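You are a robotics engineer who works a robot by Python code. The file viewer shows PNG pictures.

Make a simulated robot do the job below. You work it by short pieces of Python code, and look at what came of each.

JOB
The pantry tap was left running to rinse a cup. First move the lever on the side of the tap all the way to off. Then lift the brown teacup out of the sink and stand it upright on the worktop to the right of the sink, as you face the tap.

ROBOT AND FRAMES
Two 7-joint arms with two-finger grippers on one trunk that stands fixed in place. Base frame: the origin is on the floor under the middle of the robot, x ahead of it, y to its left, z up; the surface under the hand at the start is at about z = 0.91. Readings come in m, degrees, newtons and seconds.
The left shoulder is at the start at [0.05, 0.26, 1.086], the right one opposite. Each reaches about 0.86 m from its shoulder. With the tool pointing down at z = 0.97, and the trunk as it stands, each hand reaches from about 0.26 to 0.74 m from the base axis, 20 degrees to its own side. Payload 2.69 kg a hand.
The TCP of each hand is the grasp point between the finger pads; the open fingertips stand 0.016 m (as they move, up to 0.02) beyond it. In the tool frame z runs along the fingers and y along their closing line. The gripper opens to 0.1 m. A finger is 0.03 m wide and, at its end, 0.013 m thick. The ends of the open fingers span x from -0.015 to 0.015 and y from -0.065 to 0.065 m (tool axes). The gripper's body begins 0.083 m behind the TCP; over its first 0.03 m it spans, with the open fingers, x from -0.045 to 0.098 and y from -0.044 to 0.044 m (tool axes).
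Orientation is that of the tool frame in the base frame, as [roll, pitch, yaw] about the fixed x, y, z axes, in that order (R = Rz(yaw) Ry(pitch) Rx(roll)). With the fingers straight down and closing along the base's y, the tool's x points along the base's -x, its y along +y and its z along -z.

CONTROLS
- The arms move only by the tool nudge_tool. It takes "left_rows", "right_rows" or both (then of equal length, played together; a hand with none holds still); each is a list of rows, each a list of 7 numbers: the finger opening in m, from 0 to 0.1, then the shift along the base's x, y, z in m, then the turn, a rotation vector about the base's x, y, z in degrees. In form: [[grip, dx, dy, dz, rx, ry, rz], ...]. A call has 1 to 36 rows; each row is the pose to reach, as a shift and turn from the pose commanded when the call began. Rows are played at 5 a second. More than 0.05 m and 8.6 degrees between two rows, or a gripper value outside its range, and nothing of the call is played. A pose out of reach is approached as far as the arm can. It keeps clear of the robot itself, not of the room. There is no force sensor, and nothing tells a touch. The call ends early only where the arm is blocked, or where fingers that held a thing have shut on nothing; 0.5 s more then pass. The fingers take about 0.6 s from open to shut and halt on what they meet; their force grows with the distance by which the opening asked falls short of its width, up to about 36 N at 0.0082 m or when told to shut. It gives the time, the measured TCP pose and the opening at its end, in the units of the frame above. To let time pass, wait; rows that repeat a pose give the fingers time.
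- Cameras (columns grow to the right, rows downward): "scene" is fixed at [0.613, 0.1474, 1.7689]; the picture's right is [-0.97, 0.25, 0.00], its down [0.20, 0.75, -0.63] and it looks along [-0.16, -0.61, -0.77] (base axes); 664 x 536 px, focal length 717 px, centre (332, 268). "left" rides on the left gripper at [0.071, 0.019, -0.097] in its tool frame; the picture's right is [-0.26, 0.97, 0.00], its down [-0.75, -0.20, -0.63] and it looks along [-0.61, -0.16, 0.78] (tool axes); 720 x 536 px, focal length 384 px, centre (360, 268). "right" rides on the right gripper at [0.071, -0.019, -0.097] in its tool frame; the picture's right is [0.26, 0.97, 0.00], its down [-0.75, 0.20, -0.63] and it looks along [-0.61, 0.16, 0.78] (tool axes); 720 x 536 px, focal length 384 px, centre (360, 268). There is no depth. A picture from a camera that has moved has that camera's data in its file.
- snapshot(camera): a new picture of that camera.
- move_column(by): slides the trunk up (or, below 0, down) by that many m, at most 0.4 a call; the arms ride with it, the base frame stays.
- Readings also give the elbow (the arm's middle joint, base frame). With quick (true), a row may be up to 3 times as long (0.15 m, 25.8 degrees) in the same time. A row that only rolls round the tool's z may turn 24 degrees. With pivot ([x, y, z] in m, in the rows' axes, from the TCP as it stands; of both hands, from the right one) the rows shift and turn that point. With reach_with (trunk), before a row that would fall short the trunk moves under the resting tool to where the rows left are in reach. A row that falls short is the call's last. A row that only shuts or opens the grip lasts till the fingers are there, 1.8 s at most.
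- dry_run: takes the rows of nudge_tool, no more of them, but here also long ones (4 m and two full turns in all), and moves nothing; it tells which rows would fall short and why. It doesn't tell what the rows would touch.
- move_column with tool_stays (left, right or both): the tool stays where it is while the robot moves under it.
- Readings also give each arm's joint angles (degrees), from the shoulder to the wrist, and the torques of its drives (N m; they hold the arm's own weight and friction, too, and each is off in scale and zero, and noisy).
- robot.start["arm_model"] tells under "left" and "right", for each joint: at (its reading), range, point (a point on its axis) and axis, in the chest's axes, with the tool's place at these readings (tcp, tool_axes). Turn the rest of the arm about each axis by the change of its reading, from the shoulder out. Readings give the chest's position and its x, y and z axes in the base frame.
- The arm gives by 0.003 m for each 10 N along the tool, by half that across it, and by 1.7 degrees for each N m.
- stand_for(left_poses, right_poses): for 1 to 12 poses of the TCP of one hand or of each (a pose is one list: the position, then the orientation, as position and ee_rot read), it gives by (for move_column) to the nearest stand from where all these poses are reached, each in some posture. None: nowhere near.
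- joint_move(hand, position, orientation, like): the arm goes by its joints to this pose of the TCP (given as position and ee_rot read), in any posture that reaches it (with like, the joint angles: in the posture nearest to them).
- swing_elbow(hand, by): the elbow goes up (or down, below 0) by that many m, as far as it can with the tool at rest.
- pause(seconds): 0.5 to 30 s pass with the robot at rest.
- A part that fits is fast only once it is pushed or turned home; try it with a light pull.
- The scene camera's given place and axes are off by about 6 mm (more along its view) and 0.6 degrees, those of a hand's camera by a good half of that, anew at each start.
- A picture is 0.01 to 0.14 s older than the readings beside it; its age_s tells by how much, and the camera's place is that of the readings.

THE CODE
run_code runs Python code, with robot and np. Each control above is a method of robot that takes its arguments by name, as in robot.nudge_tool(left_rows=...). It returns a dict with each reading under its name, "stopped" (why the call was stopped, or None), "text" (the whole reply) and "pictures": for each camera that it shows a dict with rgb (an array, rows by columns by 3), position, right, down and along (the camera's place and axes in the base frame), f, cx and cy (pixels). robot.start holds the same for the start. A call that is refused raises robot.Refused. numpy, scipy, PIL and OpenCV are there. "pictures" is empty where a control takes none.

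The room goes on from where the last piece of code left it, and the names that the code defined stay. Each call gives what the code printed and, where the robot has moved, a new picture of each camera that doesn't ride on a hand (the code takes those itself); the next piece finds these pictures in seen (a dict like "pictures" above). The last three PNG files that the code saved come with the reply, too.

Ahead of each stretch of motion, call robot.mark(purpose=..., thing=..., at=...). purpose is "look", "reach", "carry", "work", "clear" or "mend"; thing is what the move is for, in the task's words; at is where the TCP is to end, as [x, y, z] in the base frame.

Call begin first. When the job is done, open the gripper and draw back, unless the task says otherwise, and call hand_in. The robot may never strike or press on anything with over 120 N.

Request:
begin()

```text
The code runs in /workdir/runs/start0.
t: 0.0
left_position: [0.376, -0.0174, 1.2588]
left_ee_rot: [-179.8, -0.1, -180.0]
left_width: 0.1002
left_joint angles: [133.8, 2.1, -80.9, 64.2, -51.6, 115.2, -105.2]
left_joint torques: [14.12, 4.43, 4.88, -2.78, 0.13, 0.01, -0.01]
left_elbow: [0.2846, 0.2522, 1.3172]
right_position: [0.289, -0.4226, 1.2815]
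right_ee_rot: [-180.0, 0.1, -180.0]
right_width: 0.1
right_joint angles: [13.2, 138.9, 16.6, 88.1, -37.2, 115.2, -167.7]
right_joint torques: [4.72, 7.19, 3.89, -4.08, -0.02, -0.03, 0.15]
right_elbow: [0.0083, -0.4731, 1.3385]
trunk travel left (down, up): [-0.144, 0.179]
chest position: [-0.0006, -0.0002, 1.0857]
chest axes: [[1.0, 0.0004, 0.0], [-0.0004, 1.0, 0.0], [0.0, 0.0, 1.0]]
at 0 s; pictures: scene
```

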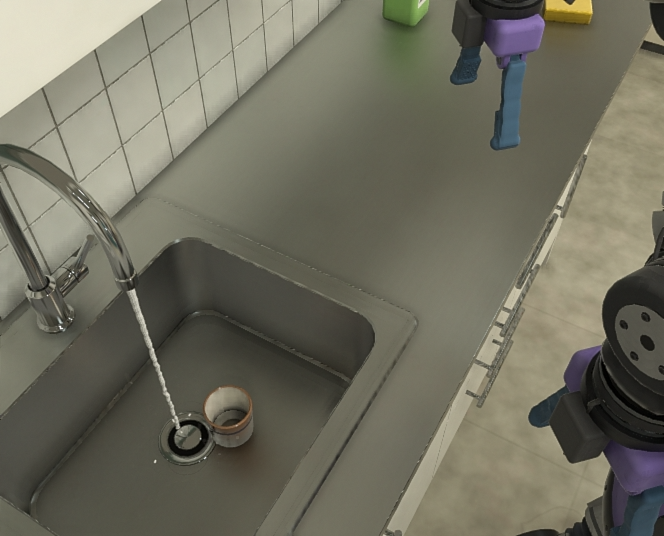

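```python
from PIL import Image
import cv2
print(robot.start.keys())
print(robot.start['arm_model'])
P0={}
for c in ['scene','left','right']:
    r=robot.snapshot(camera=c)
    p=r['pictures'][c]; P0[c]=p
    print(c,{k:v for k,v in p.items() if k!='rgb'})
    im=Image.fromarray(p['rgb'])
    if c=='scene': im=im.resize((im.width*2,im.height*2),Image.LANCZOS)
    im.save(f'{c}0.png')
```

```text
dict_keys(['stopped', 'text', 't', 'left_position', 'left_ee_rot', 'left_width', 'left_joint angles', 'left_joint torques', 'left_elbow', 'right_position', 'right_ee_rot', 'right_width', 'right_joint angles', 'right_joint torques', 'right_elbow', 'trunk travel left (down, up)', 'chest position', 'chest axes', 'pictures', 'arm_model'])
{'left': {'at': [133.78, 2.08, -80.87, 64.24, -51.6, 115.16, -105.17], 'range': [[-66.0, 170.0], [-23.0, 147.0], [-147.0, 147.0], [2.0, 144.0], [-164.0, 164.0], [-115.0, 115.0], [-172.0, 172.0]], 'point': [[0.05, 0.1914, 0.0], [0.05, 0.26, 0.0], [0.1214, 0.2636, 0.0685], [0.2864, 0.2523, 0.231], [0.3245, 0.1721, 0.2858], [0.3764, -0.0178, 0.3785], [0.3764, -0.0178, 0.3235]], 'axis': [[0.0, -1.0, 0.0], [-0.6919, 0.0, 0.722], [-0.7215, -0.0364, -0.6914], [0.6873, -0.1586, -0.7089], [-0.2381, 0.8728, -0.4261], [0.9647, 0.2632, 0.0001], [-0.0004, 0.001, 1.0]], 'slides': [False, False, False, False, False, False, False], 'tcp': [0.3764, -0.018, 0.1735], 'tool_axes': [[-1.0, -0.0016, -0.0004], [-0.0016, 1.0, -0.001], [0.0004, -0.001, -1.0]]}, 'right': {'at': [13.2, 138.94, 16.63, 88.12, -37.22, 115.16, -167.68], 'range': [[-66.0, 170.0], [-23.0, 147.0], [-147.0, 147.0], [2.0, 144.0], [-164.0, 164.0], [-115.0, 115.0], [-172.0, 172.0]], 'point': [[0.05, -0.1914, 0.0], [0.05, -0.26, 0.0], [0.033, -0.325, 0.0727], [0.011, -0.4724, 0.2503], [0.0975, -0.4658,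 0.3083], [0.2898, -0.4236, 0.4009], [0.2898, -0.4236, 0.3459]], 'axis': [[0.0, -1.0, 0.0], [-0.9736, 0.0, -0.2283], [-0.1722, -0.6568, 0.7342], [-0.4223, 0.7225, 0.5473], [0.8838, 0.1942, 0.4257], [-0.2146, 0.9767, 0.0], [0.0005, 0.0001, -1.0]], 'slides': [False, False, False, False, False, False, False], 'tcp': [0.2899, -0.4235, 0.1959], 'tool_axes': [[-1.0, -0.0013, -0.0005], [-0.0013, 1.0, 0.0001], [0.0005, 0.0001, -1.0]]}}
scene {'position': array([0.613 , 0.1474, 1.7689]), 'right': array([-0.9673,  0.2535,  0.    ]), 'down': array([ 0.1959,  0.7474, -0.6348]), 'along': array([-0.1609, -0.6141, -0.7727]), 'f': 717.0, 'cx': 332.0, 'cy': 268.0, 'age_s': 0.027}
left {'position': array([3.0600e-01, 3.0000e-04, 1.3569e+00]), 'right': array([ 2.544e-01,  9.671e-01, -6.000e-04]), 'down': array([ 0.7507, -0.1971,  0.6305]), 'along': array([ 0.6096, -0.1608, -0.7762]), 'f': 384.0, 'cx': 360.0, 'cy': 268.0, 'age_s': 0.038}
right {'position': array([ 0.2172, -0.4428,  1.378 ]), 'right': array([-2.599e-01,  9.656e-01,  4.000e-04]), 'down': array([0.7494, 0.2014, 0.6307]), 'along': array([ 0.6089,  0.1643, -0.776 ]), 'f': 384.0, 'cx': 360.0, 'cy': 268.0, 'age_s': 0.031}
at 0 s; pictures: scene0.png, left0.png, right0.png
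```

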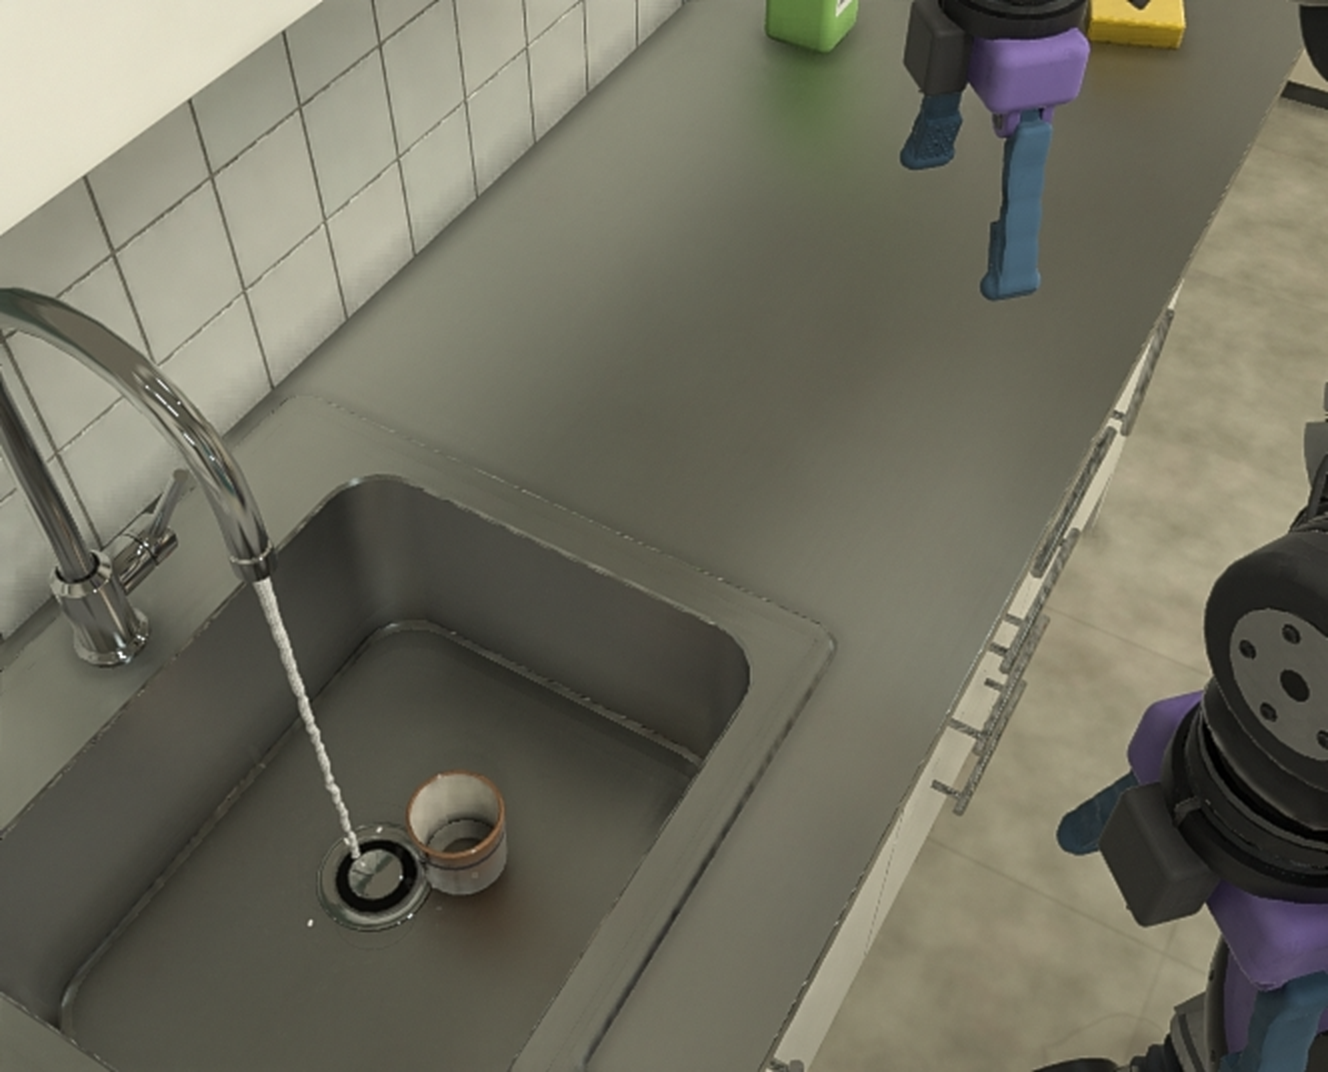

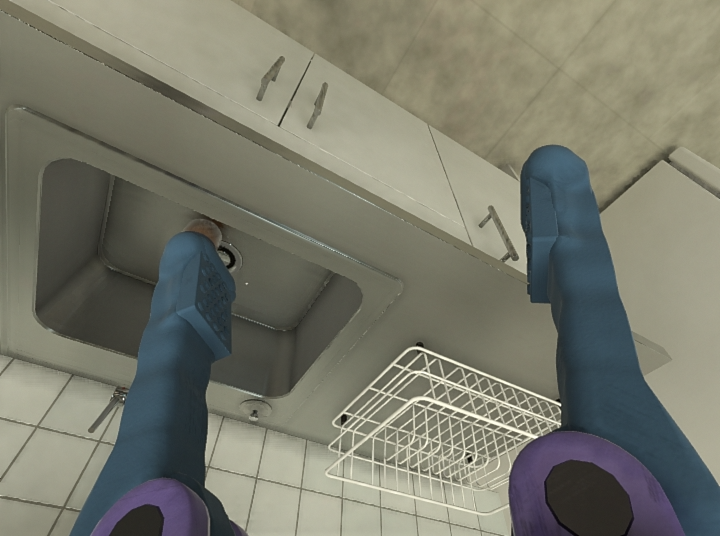

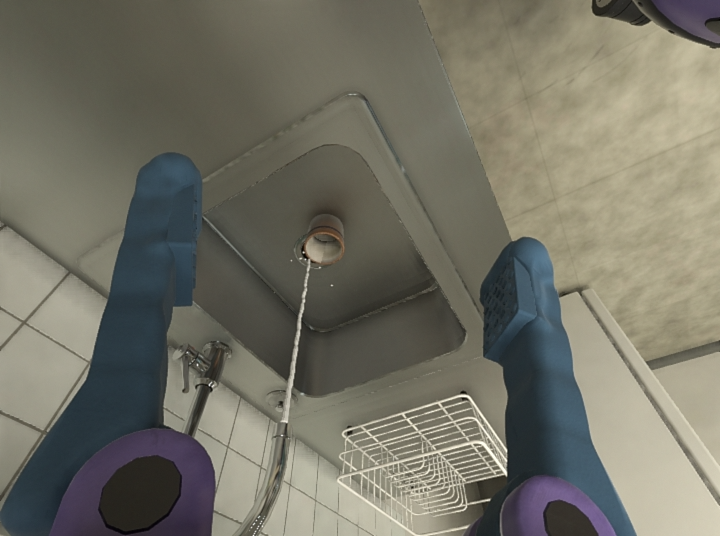

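```python
def crop(p,x0,y0,x1,y1,s,name,grid=10,gain=1.0):
    im=p['rgb'][y0:y1,x0:x1]
    im=cv2.resize(im,None,fx=s,fy=s,interpolation=cv2.INTER_CUBIC)
    im=np.clip(im.astype(float)*gain,0,255).astype(np.uint8).copy()
    for x in range((x0//grid+1)*grid,x1,grid):
        X=int((x-x0+0.5)*s); cv2.line(im,(X,0),(X,8),(255,255,0),1); cv2.putText(im,str(x),(X-12,20),0,0.38,(255,255,0),1)
    for y in range((y0//grid+1)*grid,y1,grid):
        Y=int((y-y0+0.5)*s); cv2.line(im,(0,Y),(8,Y),(255,255,0),1); cv2.putText(im,str(y),(10,Y+4),0,0.38,(255,255,0),1)
    for x in range((x0//grid+1)*grid,x1,grid):
        for y in range((y0//grid+1)*grid,y1,grid):
            cv2.circle(im,(int((x-x0+0.5)*s),int((y-y0+0.5)*s)),1,(255,255,0),-1)
    Image.fromarray(im).save(name)
def ray(p,u,v):
    d=p['along']+p['right']*(u-p['cx'])/p['f']+p['down']*(v-p['cy'])/p['f']
    return np.array(p['position']),d/np.linalg.norm(d)
def proj(p,X):
    d=np.array(X)-p['position']; z=d@p['along']
    return np.array([p['cx']+p['f']*(d@p['right'])/z,p['cy']+p['f']*(d@p['down'])/z])
def tri(*obs):
    A=np.zeros((3,3));b=np.zeros(3)
    for p,u,v in obs:
        o,d=ray(p,u,v);M=np.eye(3)-np.outer(d,d);A+=M;b+=M@o
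    X=np.linalg.solve(A,b)
    return X,[np.round(proj(p,X)-[u,v],1) for p,u,v in obs]
def atz(p,u,v,z):
    o,d=ray(p,u,v);return o+d*(z-o[2])/d[2]
np.set_printoptions(precision=4,suppress=True)
crop(P0['scene'],0,210,140,350,7,'a.png',gain=1.3)
crop(P0['right'],150,320,250,420,9,'b.png',gain=1.3)
crop(P0['left'],70,365,160,455,9,'c.png',gain=1.3)
```

```text
at 0 s; pictures: a.png, b.png, c.png
```

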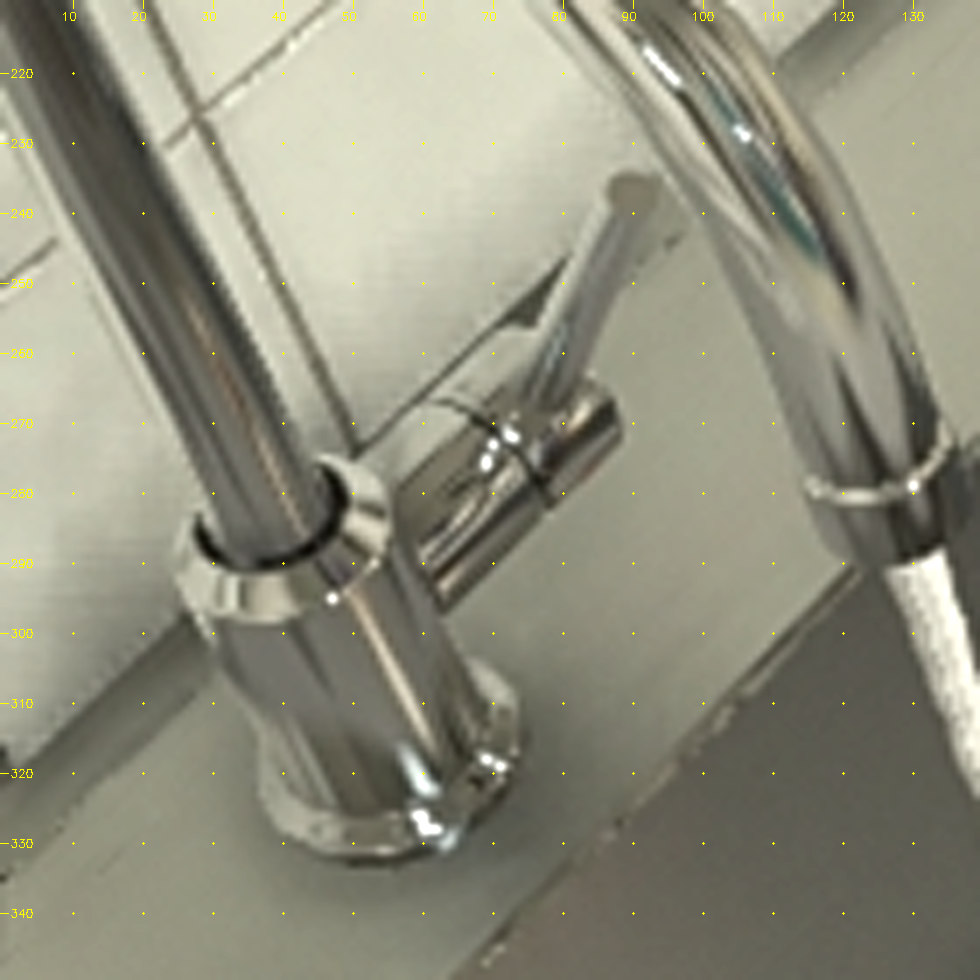

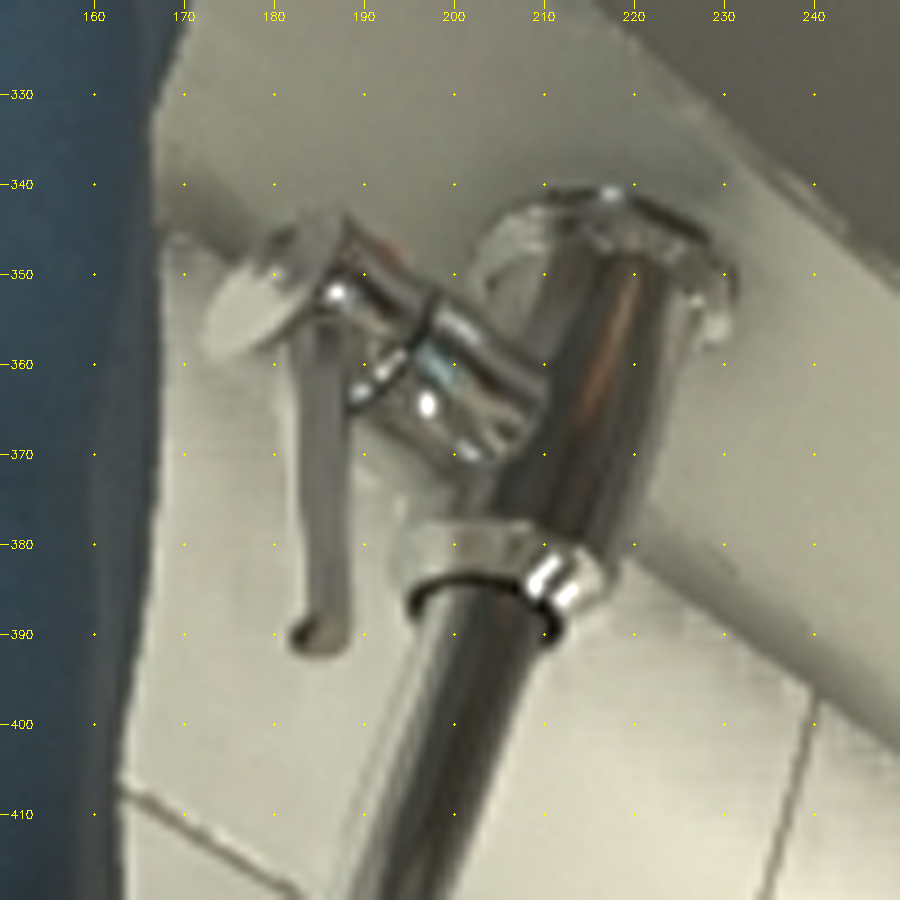

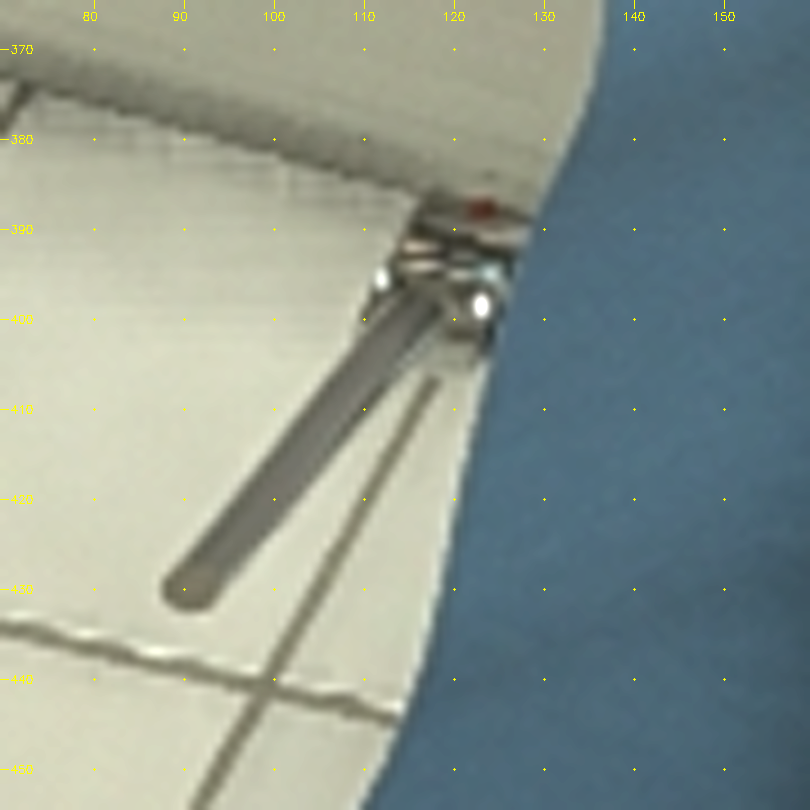

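```python
S,L,R=P0['scene'],P0['left'],P0['right']
print('tip',tri((S,90,237),(R,185,390.5),(L,90.5,430)))
print('root',tri((S,75.5,267),(R,185,356),(L,116.5,398)))
print('base',tri((S,55,317),(R,216,354)))
print('collar',tri((S,38.5,282),(R,203.5,389)))
print('spout',tri((S,128.5,287),(R,284,423)))
print('hub end', tri((R,180,351.5),(S,78,263.5)))
print('hub seam', tri((R,193,357),(S,68.5,275.5)))
crop(P0['scene'],150,370,270,480,8,'a.png',gain=1.3)
crop(P0['right'],280,200,360,280,11,'b.png',gain=1.3)
crop(P0['left'],175,205,255,285,11,'c.png',gain=1.3)
```

```text
tip (array([ 0.7648, -0.5626,  1.048 ]), [array([ 0.1, -1. ]), array([ 1.1, -2.5]), array([0.4, 2. ])])
root (array([ 0.8058, -0.5936,  0.9607]), [array([ 0.5, -1. ]), array([ 0.5, -1.8]), array([1. , 1.5])])
base (array([ 0.8526, -0.5512,  0.9127]), [array([-1.6, -2.4]), array([ 2. , -1.4])])
collar (array([ 0.8507, -0.5519,  0.9914]), [array([-0.8, -1.4]), array([ 1.2, -0.8])])
spout (array([ 0.7135, -0.4133,  1.1074]), [array([-1. , -1.4]), array([ 1.3, -1.1])])
hub end (array([ 0.8043, -0.6027,  0.957 ]), [array([ 0.7, -0.5]), array([-0.5, -0.8])])
hub seam (array([ 0.8184, -0.583 ,  0.9551]), [array([ 0., -0.]), array([-0., -0.])])
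at 0 s; pictures: a.png, b.png, c.png
```

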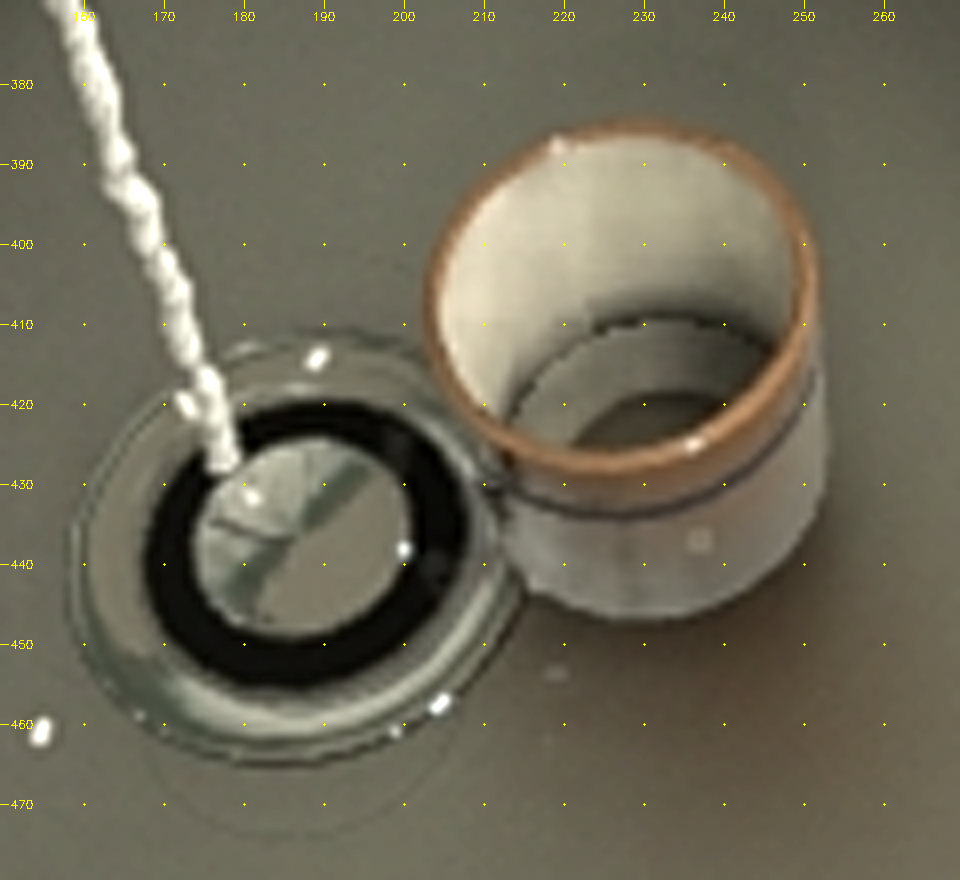

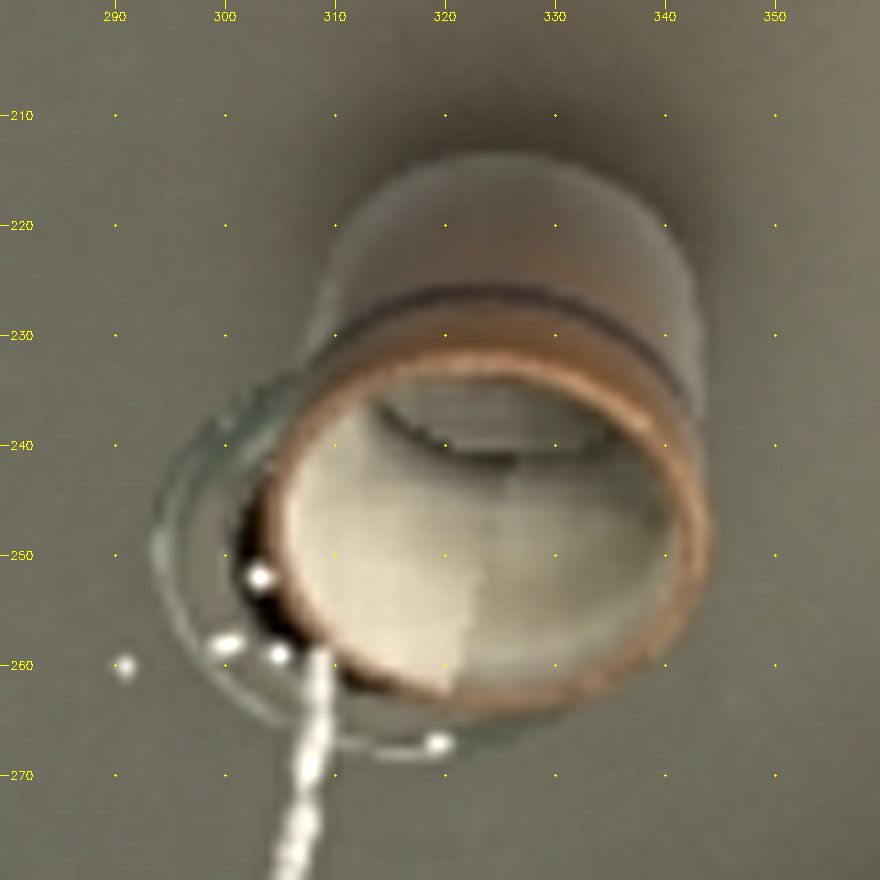

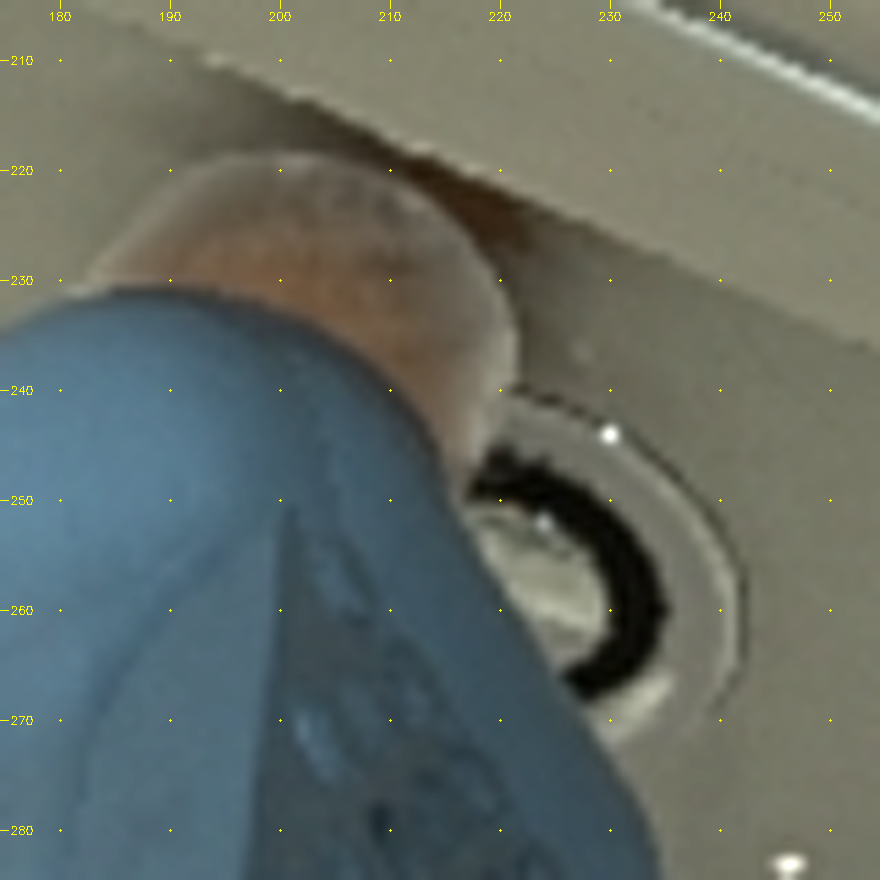

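```python
print('rim',tri((S,227,406.5),(R,324,247.7)))
print('drain',tri((S,187,437.5),(L,221,257.5),(R,315,249)))
for nm,(u,v) in dict(w1=(136,194),w2=(341,1),f1=(641,41),f2=(384,535),s1=(146,197),s2=(418,318),s3=(293,535)).items(): print(nm,atz(S,u,v,0.91))
for nm,(u,v) in dict(f1=(419,0),f2=(510,240),s1=(360,92),s2=(76,263),w=(0,222)).items(): print(nm,atz(R,u,v,0.91))
def top(p,z,x0=0.0,x1=1.2,y0=-1.3,y1=0.3,res=0.0015):
    xs=np.arange(x1,x0,-res); ys=np.arange(y1,y0,-res)
    X,Y=np.meshgrid(xs,ys,indexing='ij')
    D=np.stack([X,Y,np.full_like(X,z)],-1)-p['position']
    zz=D@p['along']; u=p['cx']+p['f']*(D@p['right'])/zz; v=p['cy']+p['f']*(D@p['down'])/zz
    u[zz<0]=-10
    im=cv2.remap(p['rgb'],u.astype(np.float32),v.astype(np.float32),cv2.INTER_LINEAR)
    for x in np.arange(np.ceil(x0*10)/10,x1,0.1):
        r=int((x1-x)/res); cv2.line(im,(0,r),(im.shape[1],r),(200,200,0),1); cv2.putText(im,'%.1f'%x,(2,r-2),0,0.4,(255,255,0),1)
    for y in np.arange(np.ceil(y0*10)/10,y1,0.1):
        c=int((y1-y)/res); cv2.line(im,(c,0),(c,im.shape[0]),(200,200,0),1); cv2.putText(im,'%.1f'%y,(c+2,12),0,0.4,(255,255,0),1)
    return im
Image.fromarray(top(S,0.91)).save('a.png');Image.fromarray(top(R,0.91)).save('b.png');Image.fromarray(top(L,0.91)).save('c.png')
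```

```text
rim (array([ 0.6338, -0.3975,  0.8084]), [array([-0.7, -0.6]), array([ 0.6, -0.4])])
drain (array([ 0.7064, -0.4081,  0.7194]), [array([-0.7,  0.3]), array([-0.7,  0.5]), array([ 0.7, -0.7])])
w1 [ 0.7142 -0.7763  0.91  ]
w2 [ 0.219  -1.2767  0.91  ]
f1 [-0.3482 -0.9665  0.91  ]
f2 [ 0.4784 -0.1228  0.91  ]
s1 [ 0.6985 -0.7648  0.91  ]
s2 [ 0.3362 -0.4115  0.91  ]
s3 [ 0.5829 -0.1501  0.91  ]
f1 [ 0.2349 -0.3766  0.91  ]
f2 [ 0.475  -0.1428  0.91  ]
s1 [ 0.3338 -0.4112  0.91  ]
s2 [ 0.6893 -0.7724  0.91  ]
w [ 0.6362 -0.8631  0.91  ]
at 0 s; pictures: a.png, b.png, c.png
```

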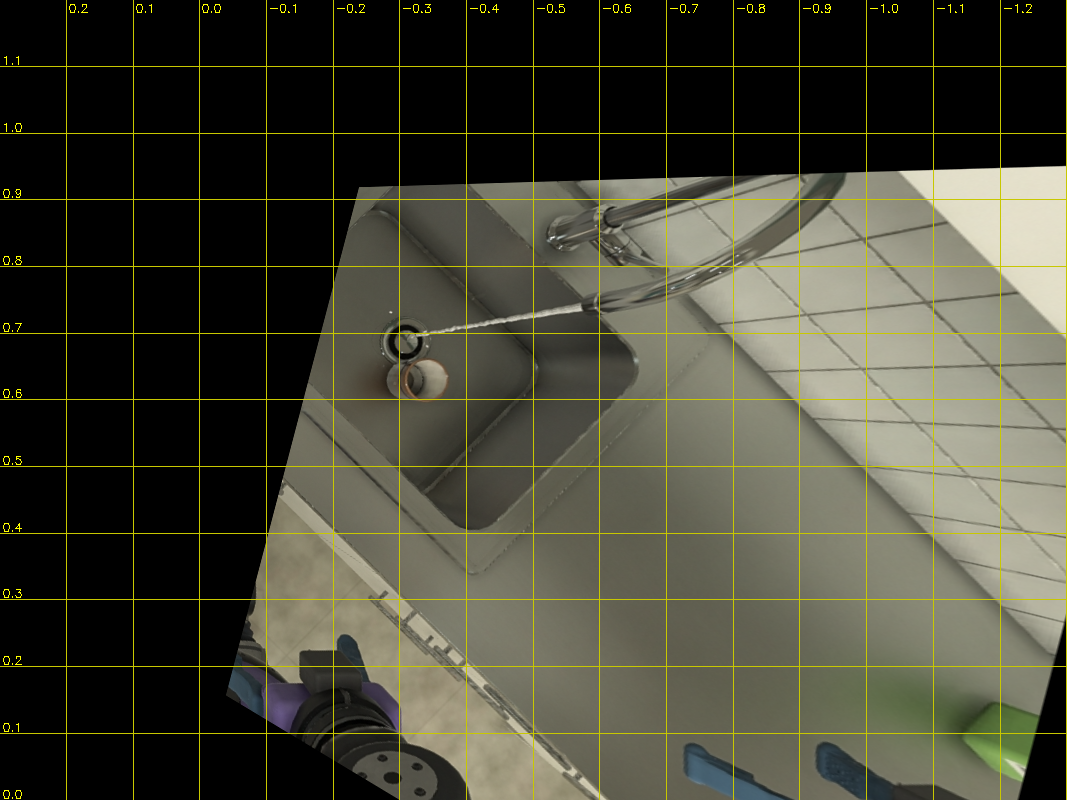

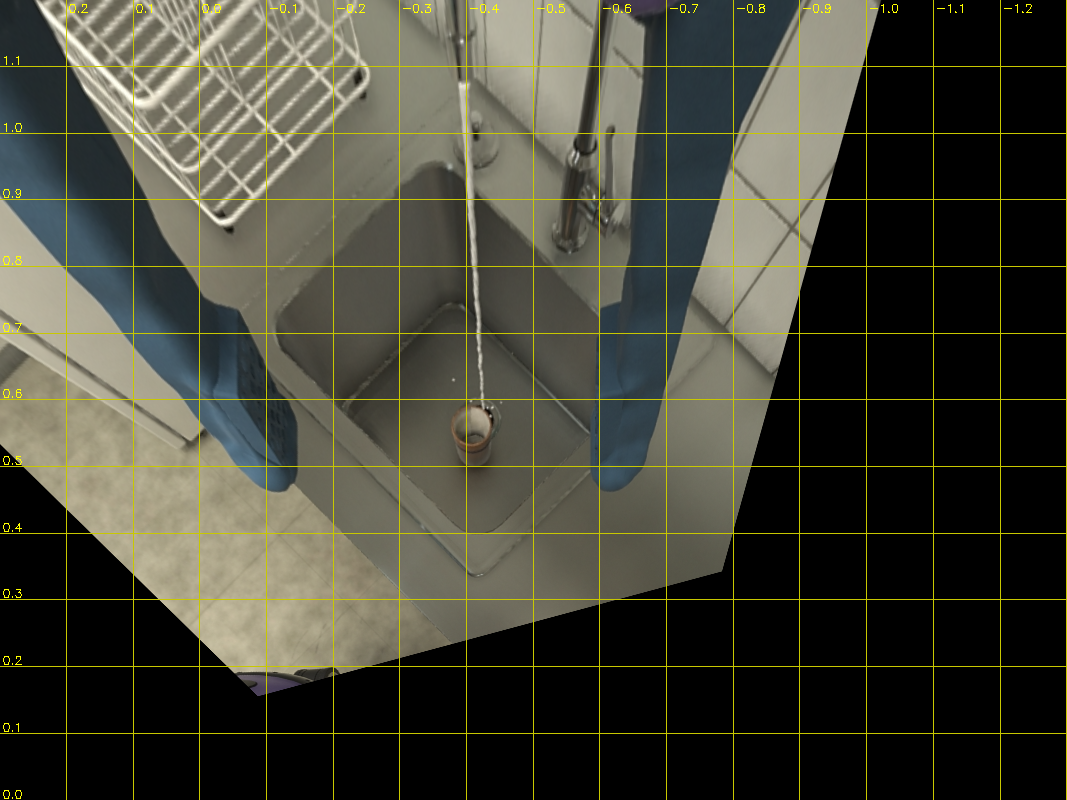

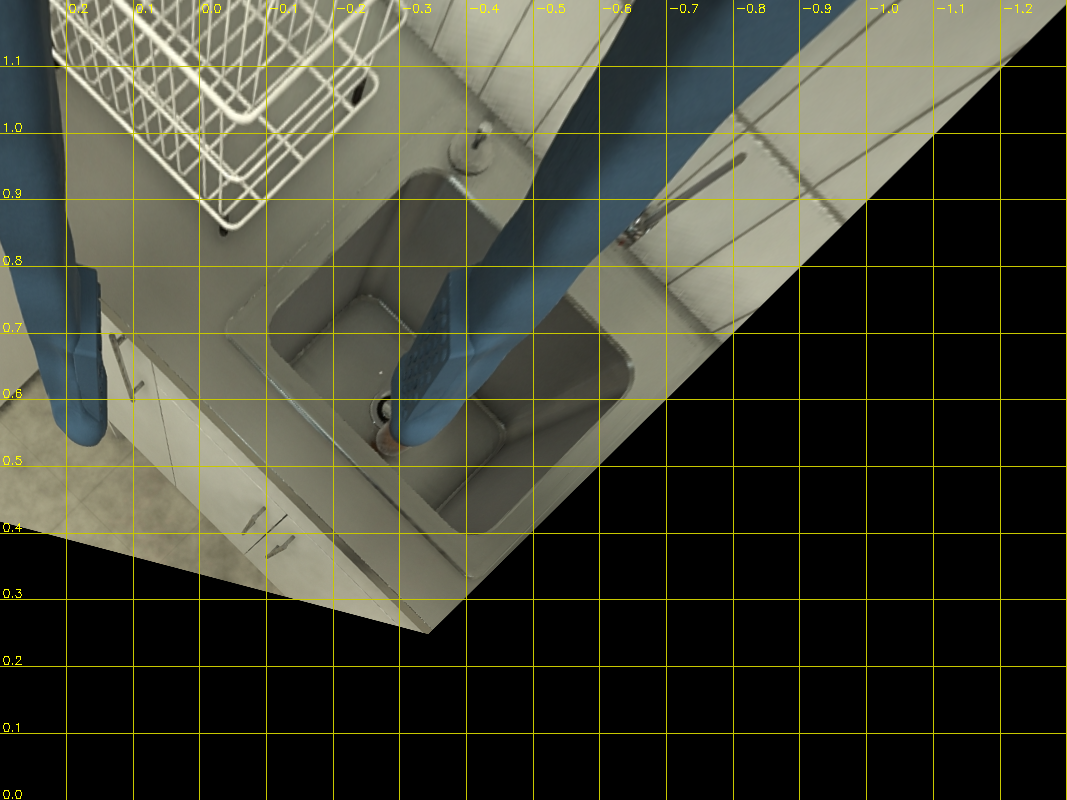

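```python
from scipy.spatial.transform import Rotation as Rot, Slerp
from scipy.optimize import least_squares
th=np.radians(-44.6)
N=np.array([np.cos(th),np.sin(th),0]);A=np.array([-np.sin(th),np.cos(th),0]);Z=np.array([0,0,1.])
def room(X): return np.array([X@N,X@A,X[2]])
def base(n,a,z): return n*N+a*A+z*Z
Rdown=Rot.from_matrix(np.diag([-1.,1,-1]))
def ori(yaw,tilt):  # tilt forward from straight down, heading yaw
    return Rot.from_euler('z',yaw,degrees=True)*Rot.from_euler('y',-tilt,degrees=True)*Rdown
cmd={'p':np.array([0.2895,-0.423,1.2815]),'R':Rdown}
def mkrows(poses):
    return [[float(g)]+list(map(float,p-cmd['p']))+list(map(float,(Rr*cmd['R'].inv()).as_rotvec(degrees=True))) for g,p,Rr in poses]
def steps(poses):
    ps=[cmd['p']]+[p for g,p,r in poses]; rs=[cmd['R']]+[r for g,p,r in poses]
    return max(np.linalg.norm(ps[i+1]-ps[i]) for i in range(len(poses))),max(np.degrees((rs[i+1]*rs[i].inv()).magnitude()) for i in range(len(poses)))
def ease(n,ramp=0.25):
    t=(np.arange(n)+0.5)/n; v=np.minimum(1,np.minimum(t,1-t)/ramp); return np.cumsum(v)/v.sum()
def bez(pts,s):
    pts=[np.array(p,float) for p in pts]
    while len(pts)>1: pts=[(1-s)*pts[i]+s*pts[i+1] for i in range(len(pts)-1)]
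    return pts[0]
def go(poses):
    r=robot.nudge_tool(right_rows=mkrows(poses))
    cmd['p'],cmd['R']=poses[-1][1].copy(),poses[-1][2]
    print('stopped',r['stopped']); print('\n'.join(l for l in r['text'].split('\n') if not l.startswith('left')))
    print('cmd',cmd['p'],cmd['R'].as_euler('xyz',degrees=True))
    return r
for nm,X in dict(tip=[0.7648,-0.5626,1.048],root=[0.8058,-0.5936,0.9607],hubend=[0.8043,-0.6027,0.957],seam=[0.8184,-0.583,0.9551],collar=[0.8507,-0.5519,0.9914],spout=[0.7135,-0.4133,1.1074],cup=[0.6338,-0.3975,0.8084]).items(): print(nm,room(np.array(X)))
RL=ori(-35,82)
pre=base(0.865,0.128,1.028)
sl=Slerp([0,1],Rot.concatenate([cmd['R'],RL]))
ss=ease(16)
poses1=[(max(0,0.1*(1-s/0.7)),bez([cmd['p'],base(0.68,0.05,1.10),pre],s),sl(min(1,s))) for s in ss]
print(steps(poses1))
r=robot.dry_run(right_rows=mkrows(poses1)); print(r['text'])
r=robot.dry_run(right_rows=mkrows(poses1+[(0,base(n,0.135,1.034),RL) for n in (0.9,0.93,0.96,0.975,0.99,1.0)])); print(r['text'])
```

```text
tip [0.9396 0.1364 1.048 ]
root [0.9905 0.1431 0.9607]
hubend [0.9959 0.1356 0.957 ]
seam [0.9921 0.1595 0.9551]
collar [0.9932 0.2044 0.9914]
spout [0.7982 0.2067 1.1074]
cup [0.7304 0.162  0.8084]
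(np.float64(0.045596371187129135), np.float64(7.32728939054727))
every row is in reach
right hand would fall short: row 20, 21, 22 (row 20: joint 1, 2 at its end (1 is at the shoulder); short by 0.016 m and 0.0 degrees; another posture of the arm reaches the last pose; with reach_with the robot looks for a place from which the rows are in reach)
at 0 s; pictures: scene
```

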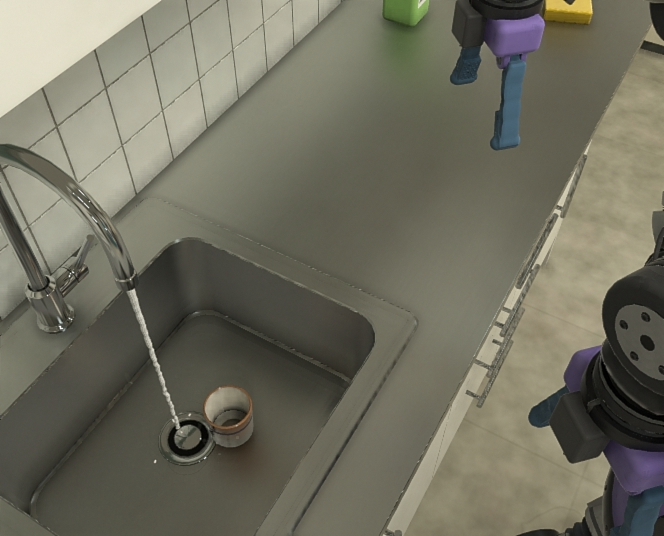

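```python
AM=robot.start['arm_model']['right']
q0=np.array(AM['at']);lo,hi=np.array(AM['range']).T
CH=np.array(robot.start['chest position'])
def fk(q,ch=None):
    ch=CH if ch is None else ch
    Rm=np.eye(3);t=np.zeros(3);pts=[]
    for i in range(7):
        p=np.array(AM['point'][i]);ax=np.array(AM['axis'][i]);ax=ax/np.linalg.norm(ax)
        pts.append(Rm@p+t+ch)
        Ri=Rot.from_rotvec(ax*np.radians(q[i]-q0[i])).as_matrix()
        t=t+Rm@(p-Ri@p);Rm=Rm@Ri
    return Rm@np.array(AM['tcp'])+t+ch,Rm@np.array(AM['tool_axes']).T,pts
def ik(p,Rr,qi,w=1e-4,qref=None):
    qref=qi if qref is None else qref
    Rt=Rr.as_matrix()
    def f(q):
        P,Rm,_=fk(q)
        return np.r_[(P-p)*10,Rot.from_matrix(Rm@Rt.T).as_rotvec()*3,w*(q-qref)]
    s=least_squares(f,np.clip(qi,lo+.01,hi-.01),bounds=(lo,hi))
    return s.x,np.linalg.norm(s.fun[:6])
print(fk(q0)[0])
rng=np.random.default_rng(0)
flip=Rot.from_euler('z',180,degrees=True)
for nm,p,Rr in [('pre',base(0.80,0.10,1.06),RL),('push',base(0.975,0.135,1.034),RL),('cup',base(0.73,0.162,0.785),ori(-10,20)),('place',base(0.75,-0.2,0.97),ori(-50,20))]:
  for fl in (0,1):
    print(nm,'camera far/top' if fl else 'camera near/below')
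    for e in ([90,40,0,40,0,0,0],[90,40,-45,40,0,0,0],[90,40,-90,40,0,0,0],[90,40,90,40,0,0,0]):
      for w_ in ([0,30,-90],[-90,60,-160],[-90,60,0],[90,-60,0]):
        qi=np.array(e,float);qi[4:]=w_
        q,err=ik(p,Rr*flip if fl else Rr,qi)
        if err<0.01 and e[2]==90: print('  ',np.round(q),np.round(fk(q)[2][3],3))
```

```text
[ 0.2893 -0.4237  1.2816]
pre camera near/below
   [ 124.  -23.  134.  102.   12.  -32. -139.] [ 0.314 -0.145  1.246]
   [ 123.   59. -133.  102. -164.   69.  -76.] [ 0.21  -0.536  1.173]
   [ 57. -23.  46. 102. -28. -46. -29.] [ 0.317 -0.145  0.929]
   [ 54. -21.  42. 102. -28. -48. -25.] [ 0.313 -0.157  0.915]
pre camera far/top
   [132. -13. 147. 102.  21. -36.  18.] [ 0.301 -0.195  1.29 ]
   [  41.    5.   16.  102.  -24.  -61. -172.] [ 0.277 -0.292  0.848]
   [132. -13. 147. 102.  21. -36.  18.] [ 0.301 -0.195  1.29 ]
push camera near/below
   [ 94.  -2. 106.  47. -11.  -8. -94.] [ 0.379 -0.268  1.105]
   [  96.   42. -109.   47. -164.   38.  -87.] [ 0.305 -0.469  1.105]
   [ 80.  -2.  71.  47. -42. -16. -28.] [ 0.376 -0.27   1.034]
   [ 69.   5.  42.  47. -39. -25.   0.] [ 0.361 -0.304  0.984]
push camera far/top
   [108.   8. 147.  47.  41. -15.  -9.] [ 0.363 -0.319  1.172]
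   [  67.    9.   32.   47.  -36.  -28. -172.] [ 0.354 -0.321  0.973]
   [ 100.    0.  120.   47. -164.    9. -135.] [ 0.376 -0.279  1.131]
   [106.   6. 140.  47.  38. -13.   2.] [ 0.367 -0.306  1.163]
cup camera near/below
   [ 109.   -7.  147.   75. -115.  -33.  -45.] [ 0.366 -0.233  1.178]
   [104. -13. 136.  75.  78.  40. 131.] [ 0.368 -0.202  1.153]
cup camera far/top
   [109.  -7. 147.  75.  65.  33. -45.] [ 0.366 -0.233  1.178]
   [  40.   20.   -4.   75.   17.  -95. -172.] [ 0.266 -0.372  0.862]
   [109.  -7. 147.  75.  65.  33. -45.] [ 0.366 -0.233  1.178]
   [109.  -7. 147.  75.  65.  33. -45.] [ 0.366 -0.233  1.178]
place camera near/below
   [ 163.   32.  141.   94.  -22.   33. -164.] [ 0.145 -0.445  1.343]
   [ 170.   40.  146.   94.  -43.   38. -149.] [ 0.108 -0.479  1.326]
   [ 137.   12.  120.   95. -129.  -42.  -36.] [ 0.273 -0.343  1.314]
   [168.  38. 144.  94. 142. -37.  28.] [ 0.118 -0.47   1.332]
place camera far/top
   [136.  11. 118.  94.  54.  43. -38.] [ 0.281 -0.338  1.308]
   [168.  37. 144.  94. -38.  37.  28.] [ 0.118 -0.47   1.332]
   [137.  11. 120.  94.  51.  42. -36.] [ 0.273 -0.343  1.314]
at 0 s; pictures: none, as the robot has not moved
```

```python
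def ik_e(p,Rr,qi,ez):
    Rt=Rr.as_matrix()
    def f(q):
        P,Rm,pts=fk(q)
        return np.r_[(P-p)*10,Rot.from_matrix(Rm@Rt.T).as_rotvec()*3,0.1*(pts[3][2]-ez)]
    s=least_squares(f,np.clip(qi,lo+.01,hi-.01),bounds=(lo,hi))
    return s.x,np.linalg.norm(s.fun[:6])
def sim(qa,qb,show=False):
    Ps=[];Rs=[];E=[];W=[]
    for s in np.linspace(0,1,11):
        P,Rm,pts=fk(qa+(qb-qa)*s);Ps.append(P);Rs.append(Rot.from_matrix(Rm));E.append(pts[3]);W.append(pts[5])
        if show: print('   tcp',room(P),'z',room(Rm[:,2]).round(2),'x',room(Rm[:,0]).round(2),'elbow',room(pts[3]).round(2),'wrist',room(pts[5]).round(2))
    Ps=np.array(Ps);d=Ps[-1]-Ps[0];d/=np.linalg.norm(d)
    dev=np.linalg.norm(np.cross(Ps-Ps[0],d),axis=1).max()
    return dict(len=round(np.linalg.norm(np.diff(Ps,axis=0),axis=1).sum(),3),dev=round(dev,3),rot=round(sum(np.degrees((Rs[i+1]*Rs[i].inv()).magnitude()) for i in range(10))),zmin=Ps[:,2].min().round(3),emin=np.array(E)[:,2].min().round(3))
for tilt in (82,75):
  RL=ori(-33,tilt)
  for fl,w_ in ((0,[-150,50,-87]),(0,[16,-50,93]),(1,[16,-50,-87])):
    Rr=RL*flip if fl else RL
    for ez in (1.06,1.12,1.18):
        q,err=ik_e(base(0.84,0.11,1.05),Rr,np.array([96,42,-109,60]+w_,float),ez)
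        q2,err2=ik_e(base(0.975,0.135,1.034),Rr,q,ez)
        print(tilt,fl,np.round(q),round(err,3),fk(q)[2][3].round(2),sim(q0,q),np.round(q2),round(err2,3))
```

```text
82 0 [ 123.   54. -139.   93. -164.   59.  -71.] 0.001 [ 0.23 -0.52  1.19] {'len': np.float64(0.895), 'dev': np.float64(0.321), 'rot': 145, 'zmin': np.float64(0.912), 'emin': np.float64(1.085)} [  97.   43. -111.   48. -164.   35.  -86.] 0.0
82 0 [ 123.   54. -139.   93. -164.   59.  -71.] 0.0 [ 0.23 -0.52  1.19] {'len': np.float64(0.895), 'dev': np.float64(0.321), 'rot': 145, 'zmin': np.float64(0.912), 'emin': np.float64(1.085)} [ 100.   42. -120.   48. -162.   34.  -81.] 0.0
82 0 [ 124.   54. -139.   93. -164.   59.  -71.] 0.0 [ 0.23 -0.52  1.19] {'len': np.float64(0.895), 'dev': np.float64(0.321), 'rot': 145, 'zmin': np.float64(0.912), 'emin': np.float64(1.085)} [ 109.   36. -147.   48. -154.   31.  -64.] 0.0
82 0 [ 80.  62. -78.  93.   6. -64.  82.] 0.0 [ 0.22 -0.54  1.06] {'len': np.float64(0.569), 'dev': np.float64(0.142), 'rot': 358, 'zmin': np.float64(1.05), 'emin': np.float64(1.055)} [ 83.  44. -80.  48.   7. -37.  78.] 0.0
82 0 [ 104.   62. -110.   93.   11.  -62.   95.] 0.0 [ 0.22 -0.54  1.12] {'len': np.float64(0.543), 'dev': np.float64(0.121), 'rot': 360, 'zmin': np.float64(1.05), 'emin': np.float64(1.08)} [ 100.   42. -120.   48.   18.  -34.   99.] 0.0
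82 0 [ 122.   55. -137.   93.   16.  -59.  108.] 0.0 [ 0.23 -0.52  1.18] {'len': np.float64(0.564), 'dev': np.float64(0.095), 'rot': 364, 'zmin': np.float64(1.032), 'emin': np.float64(1.085)} [ 109.   36. -147.   48.   26.  -31.  116.] 0.0
82 1 [ 80.  62. -78.  93.   6. -64. -98.] 0.0 [ 0.22 -0.54  1.06] {'len': np.float64(0.569), 'dev': np.float64(0.142), 'rot': 214, 'zmin': np.float64(1.05), 'emin': np.float64(1.055)} [  83.   44.  -80.   48.    7.  -37. -102.] 0.0
82 1 [ 104.   62. -110.   93.   11.  -62.  -85.] 0.0 [ 0.22 -0.54  1.12] {'len': np.float64(0.544), 'dev': np.float64(0.121), 'rot': 215, 'zmin': np.float64(1.05), 'emin': np.float64(1.08)} [ 100.   42. -120.   48.   18.  -34.  -81.] 0.0
82 1 [ 122.   55. -137.   93.   16.  -59.  -72.] 0.0 [ 0.23 -0.52  1.18] {'len': np.float64(0.564), 'dev': np.float64(0.095), 'rot': 221, 'zmin': np.float64(1.032), 'emin': np.float64(1.085)} [ 109.   36. -147.   48.   26.  -31.  -64.] 0.0
75 0 [  81.   61.  -74.   92. -164.   66. -106.] 0.0 [ 0.22 -0.54  1.06] {'len': np.float64(0.791), 'dev': np.float64(0.281), 'rot': 114, 'zmin': np.float64(0.993), 'emin': np.float64(1.057)} [  83.   43.  -72.   46. -162.   40. -119.] 0.0
75 0 [ 103.   62. -105.   92. -159.   62.  -94.] 0.0 [ 0.22 -0.54  1.12] {'len': np.float64(0.834), 'dev': np.float64(0.301), 'rot': 124, 'zmin': np.float64(0.96), 'emin': np.float64(1.081)} [  99.   42. -113.   46. -147.   34. -100.] 0.0
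75 0 [ 122.   56. -133.   92. -154.   57.  -82.] 0.0 [ 0.22 -0.53  1.18] {'len': np.float64(0.863), 'dev': np.float64(0.304), 'rot': 133, 'zmin': np.float64(0.923), 'emin': np.float64(1.086)} [ 110.   35. -147.   46. -135.   27.  -82.] 0.0
75 0 [ 80.  61. -73.  92.  16. -66.  74.] 0.0 [ 0.22 -0.54  1.06] {'len': np.float64(0.599), 'dev': np.float64(0.162), 'rot': 360, 'zmin': np.float64(1.05), 'emin': np.float64(1.055)} [ 83.  43. -72.  46.  18. -40.  61.] 0.0
75 0 [ 103.   62. -105.   92.   21.  -62.   86.] 0.0 [ 0.22 -0.54  1.12] {'len': np.float64(0.562), 'dev': np.float64(0.134), 'rot': 362, 'zmin': np.float64(1.05), 'emin': np.float64(1.081)} [  99.   42. -113.   46.   33.  -34.   80.] 0.0
75 0 [ 123.   56. -133.   92.   26.  -57.   98.] 0.0 [ 0.22 -0.53  1.18] {'len': np.float64(0.557), 'dev': np.float64(0.099), 'rot': 366, 'zmin': np.float64(1.043), 'emin': np.float64(1.086)} [ 110.   35. -147.   46.   45.  -27.   98.] 0.0
75 1 [  80.   61.  -73.   92.   16.  -66. -106.] 0.0 [ 0.22 -0.54  1.06] {'len': np.float64(0.599), 'dev': np.float64(0.162), 'rot': 221, 'zmin': np.float64(1.05), 'emin': np.float64(1.055)} [  83.   43.  -72.   46.   18.  -40. -119.] 0.0
75 1 [ 103.   62. -105.   92.   21.  -62.  -94.] 0.0 [ 0.22 -0.54  1.12] {'len': np.float64(0.562), 'dev': np.float64(0.134), 'rot': 221, 'zmin': np.float64(1.05), 'emin': np.float64(1.081)} [  99.   42. -113.   46.   33.  -34. -100.] 0.0
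75 1 [ 122.   56. -133.   92.   26.  -57.  -82.] 0.0 [ 0.22 -0.53  1.18] {'len': np.float64(0.557), 'dev': np.float64(0.099), 'rot': 225, 'zmin': np.float64(1.043), 'emin': np.float64(1.086)} [ 110.   35. -147.   46.   45.  -27.  -82.] 0.0
at 0 s; pictures: none, as the robot has not moved
```

```python
RL=ori(-33,82)*flip
pre=base(0.80,0.075,1.05)
qpre,err=ik_e(pre,RL,np.array([104,62,-110,93,11,-62,-85.]),1.15)
print(qpre.round(),err,sim(q0,qpre,True))
q=qpre
for nm,p,Rr,ez in [('push',base(0.975,0.135,1.034),RL,1.14),('back',base(0.85,0.10,1.03),ori(-30,72)*flip,1.15),('mid',base(0.74,0.09,0.96),ori(-20,50)*flip,1.15),('abovecup',base(0.70,0.135,0.87),ori(-10,25)*flip,1.15),('cup',base(0.73,0.162,0.785),ori(-10,25)*flip,1.12),('lift',base(0.69,0.08,1.0),ori(-20,25)*flip,1.2),('place',base(0.75,-0.2,0.97),ori(-45,25)*flip,1.2)]:
    q,err=ik_e(p,Rr,q,ez); P,Rm,pts=fk(q)
    print(nm,q.round(),round(err,3),'elbow',room(pts[3]).round(2),'wrist',room(pts[5]).round(2),'cam',room(P+Rm@[0.098,-0.019,-0.1]).round(2))
print(robot.stand_for(right_poses=[list(base(0.975,0.135,1.034))+list(RL.as_euler('xyz',degrees=True)),list(base(0.73,0.162,0.785))+list((ori(-10,25)*flip).as_euler('xyz',degrees=True))])['text'])
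for uv in [(0,117),(160,0)]:
    o,d=ray(S,*uv)
    print([room(o+d*(n-o@N)/(d@N)).round(3) for n in (0.70,0.75,1.053)])
```

```text
tcp [ 0.5035 -0.0986  1.2816] z [ 0.  0. -1.] x [-0.71 -0.7  -0.  ] elbow [ 0.34 -0.33  1.34] wrist [ 0.5  -0.1   1.49]
   tcp [ 0.5514 -0.1003  1.2572] z [ 0.02  0.4  -0.92] x [-0.87 -0.44 -0.21] elbow [ 0.34 -0.38  1.29] wrist [ 0.55 -0.18  1.44]
   tcp [ 0.6026 -0.0949  1.2408] z [ 0.08  0.72 -0.69] x [-0.97 -0.11 -0.23] elbow [ 0.35 -0.41  1.25] wrist [ 0.59 -0.24  1.38]
   tcp [ 0.6558 -0.0845  1.2269] z [ 0.18  0.9  -0.41] x [-0.98  0.17 -0.04] elbow [ 0.36 -0.43  1.2 ] wrist [ 0.62 -0.27  1.31]
   tcp [ 0.7079 -0.0676  1.2091] z [ 0.3   0.94 -0.15] x [-0.91  0.33  0.26] elbow [ 0.39 -0.43  1.15] wrist [ 0.65 -0.26  1.24]
   tcp [ 0.7539 -0.0407  1.1836] z [0.44 0.9  0.03] x [-0.74  0.34  0.58] elbow [ 0.41 -0.42  1.12] wrist [ 0.66 -0.22  1.18]
   tcp [ 0.7881 -0.0033  1.1509] z [0.58 0.81 0.09] x [-0.51  0.27  0.82] elbow [ 0.44 -0.39  1.09] wrist [ 0.67 -0.17  1.13]
   tcp [0.807  0.0389 1.1149] z [0.7  0.71 0.06] x [-0.26  0.18  0.95] elbow [ 0.47 -0.36  1.09] wrist [ 0.66 -0.11  1.1 ]
   tcp [0.8115 0.074  1.081 ] z [ 0.81  0.59 -0.03] x [-0.05  0.11  0.99] elbow [ 0.5  -0.33  1.09] wrist [ 0.65 -0.05  1.09]
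   tcp [0.8072 0.089  1.0565] z [ 0.9   0.42 -0.11] x [0.1  0.06 0.99] elbow [ 0.51 -0.3   1.12] wrist [0.62 0.   1.08]
   tcp [0.8   0.075 1.05 ] z [ 0.97  0.2  -0.14] x [0.14 0.03 0.99] elbow [ 0.52 -0.27  1.15] wrist [0.6  0.03 1.08]
[ 121.   66. -129.  105.   12.  -66.  -79.] 3.235034952556526e-10 {'len': np.float64(0.494), 'dev': np.float64(0.095), 'rot': 217, 'zmin': np.float64(1.05), 'emin': np.float64(1.086)}
push [ 105.   39. -133.   48.   22.  -33.  -73.] 0.0 elbow [ 0.54 -0.11  1.14] wrist [0.78 0.09 1.06] cam [0.89 0.14 1.14]
back [ 115.   61. -124.   90.   26.  -53.  -90.] 0.0 elbow [ 0.53 -0.24  1.15] wrist [0.66 0.05 1.09] cam [0.78 0.1  1.15]
mid [ 123.   68. -129.  107.   50.  -56. -106.] 0.0 elbow [ 0.52 -0.28  1.15] wrist [0.6  0.02 1.09] cam [0.72 0.1  1.1 ]
abovecup [ 112.   56. -126.   93.   82.  -55. -129.] 0.0 elbow [ 0.54 -0.21  1.15] wrist [0.63 0.09 1.06] cam [0.73 0.18 1.  ]
cup [ 101.   47. -130.   79.   84.  -43. -130.] 0.0 elbow [ 0.55 -0.15  1.12] wrist [0.66 0.11 0.97] cam [0.76 0.2  0.92]
lift [ 136.   61. -132.  100.   90.  -71. -126.] 0.0 elbow [ 0.51 -0.26  1.2 ] wrist [0.61 0.04 1.19] cam [0.72 0.12 1.13]
place [  24.  113.  -32.   99.   91.  -63. -133.] 0.0 elbow [ 0.41 -0.39  1.2 ] wrist [ 0.66 -0.2   1.16] cam [ 0.8  -0.18  1.1 ]
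by: 0.0
[array([0.7  , 0.324, 1.475]), array([0.75 , 0.295, 1.435]), array([1.053, 0.121, 1.193])]
[array([0.7  , 0.162, 1.475]), array([0.75 , 0.111, 1.435]), array([ 1.053, -0.198,  1.192])]
at 0 s; pictures: scene
```

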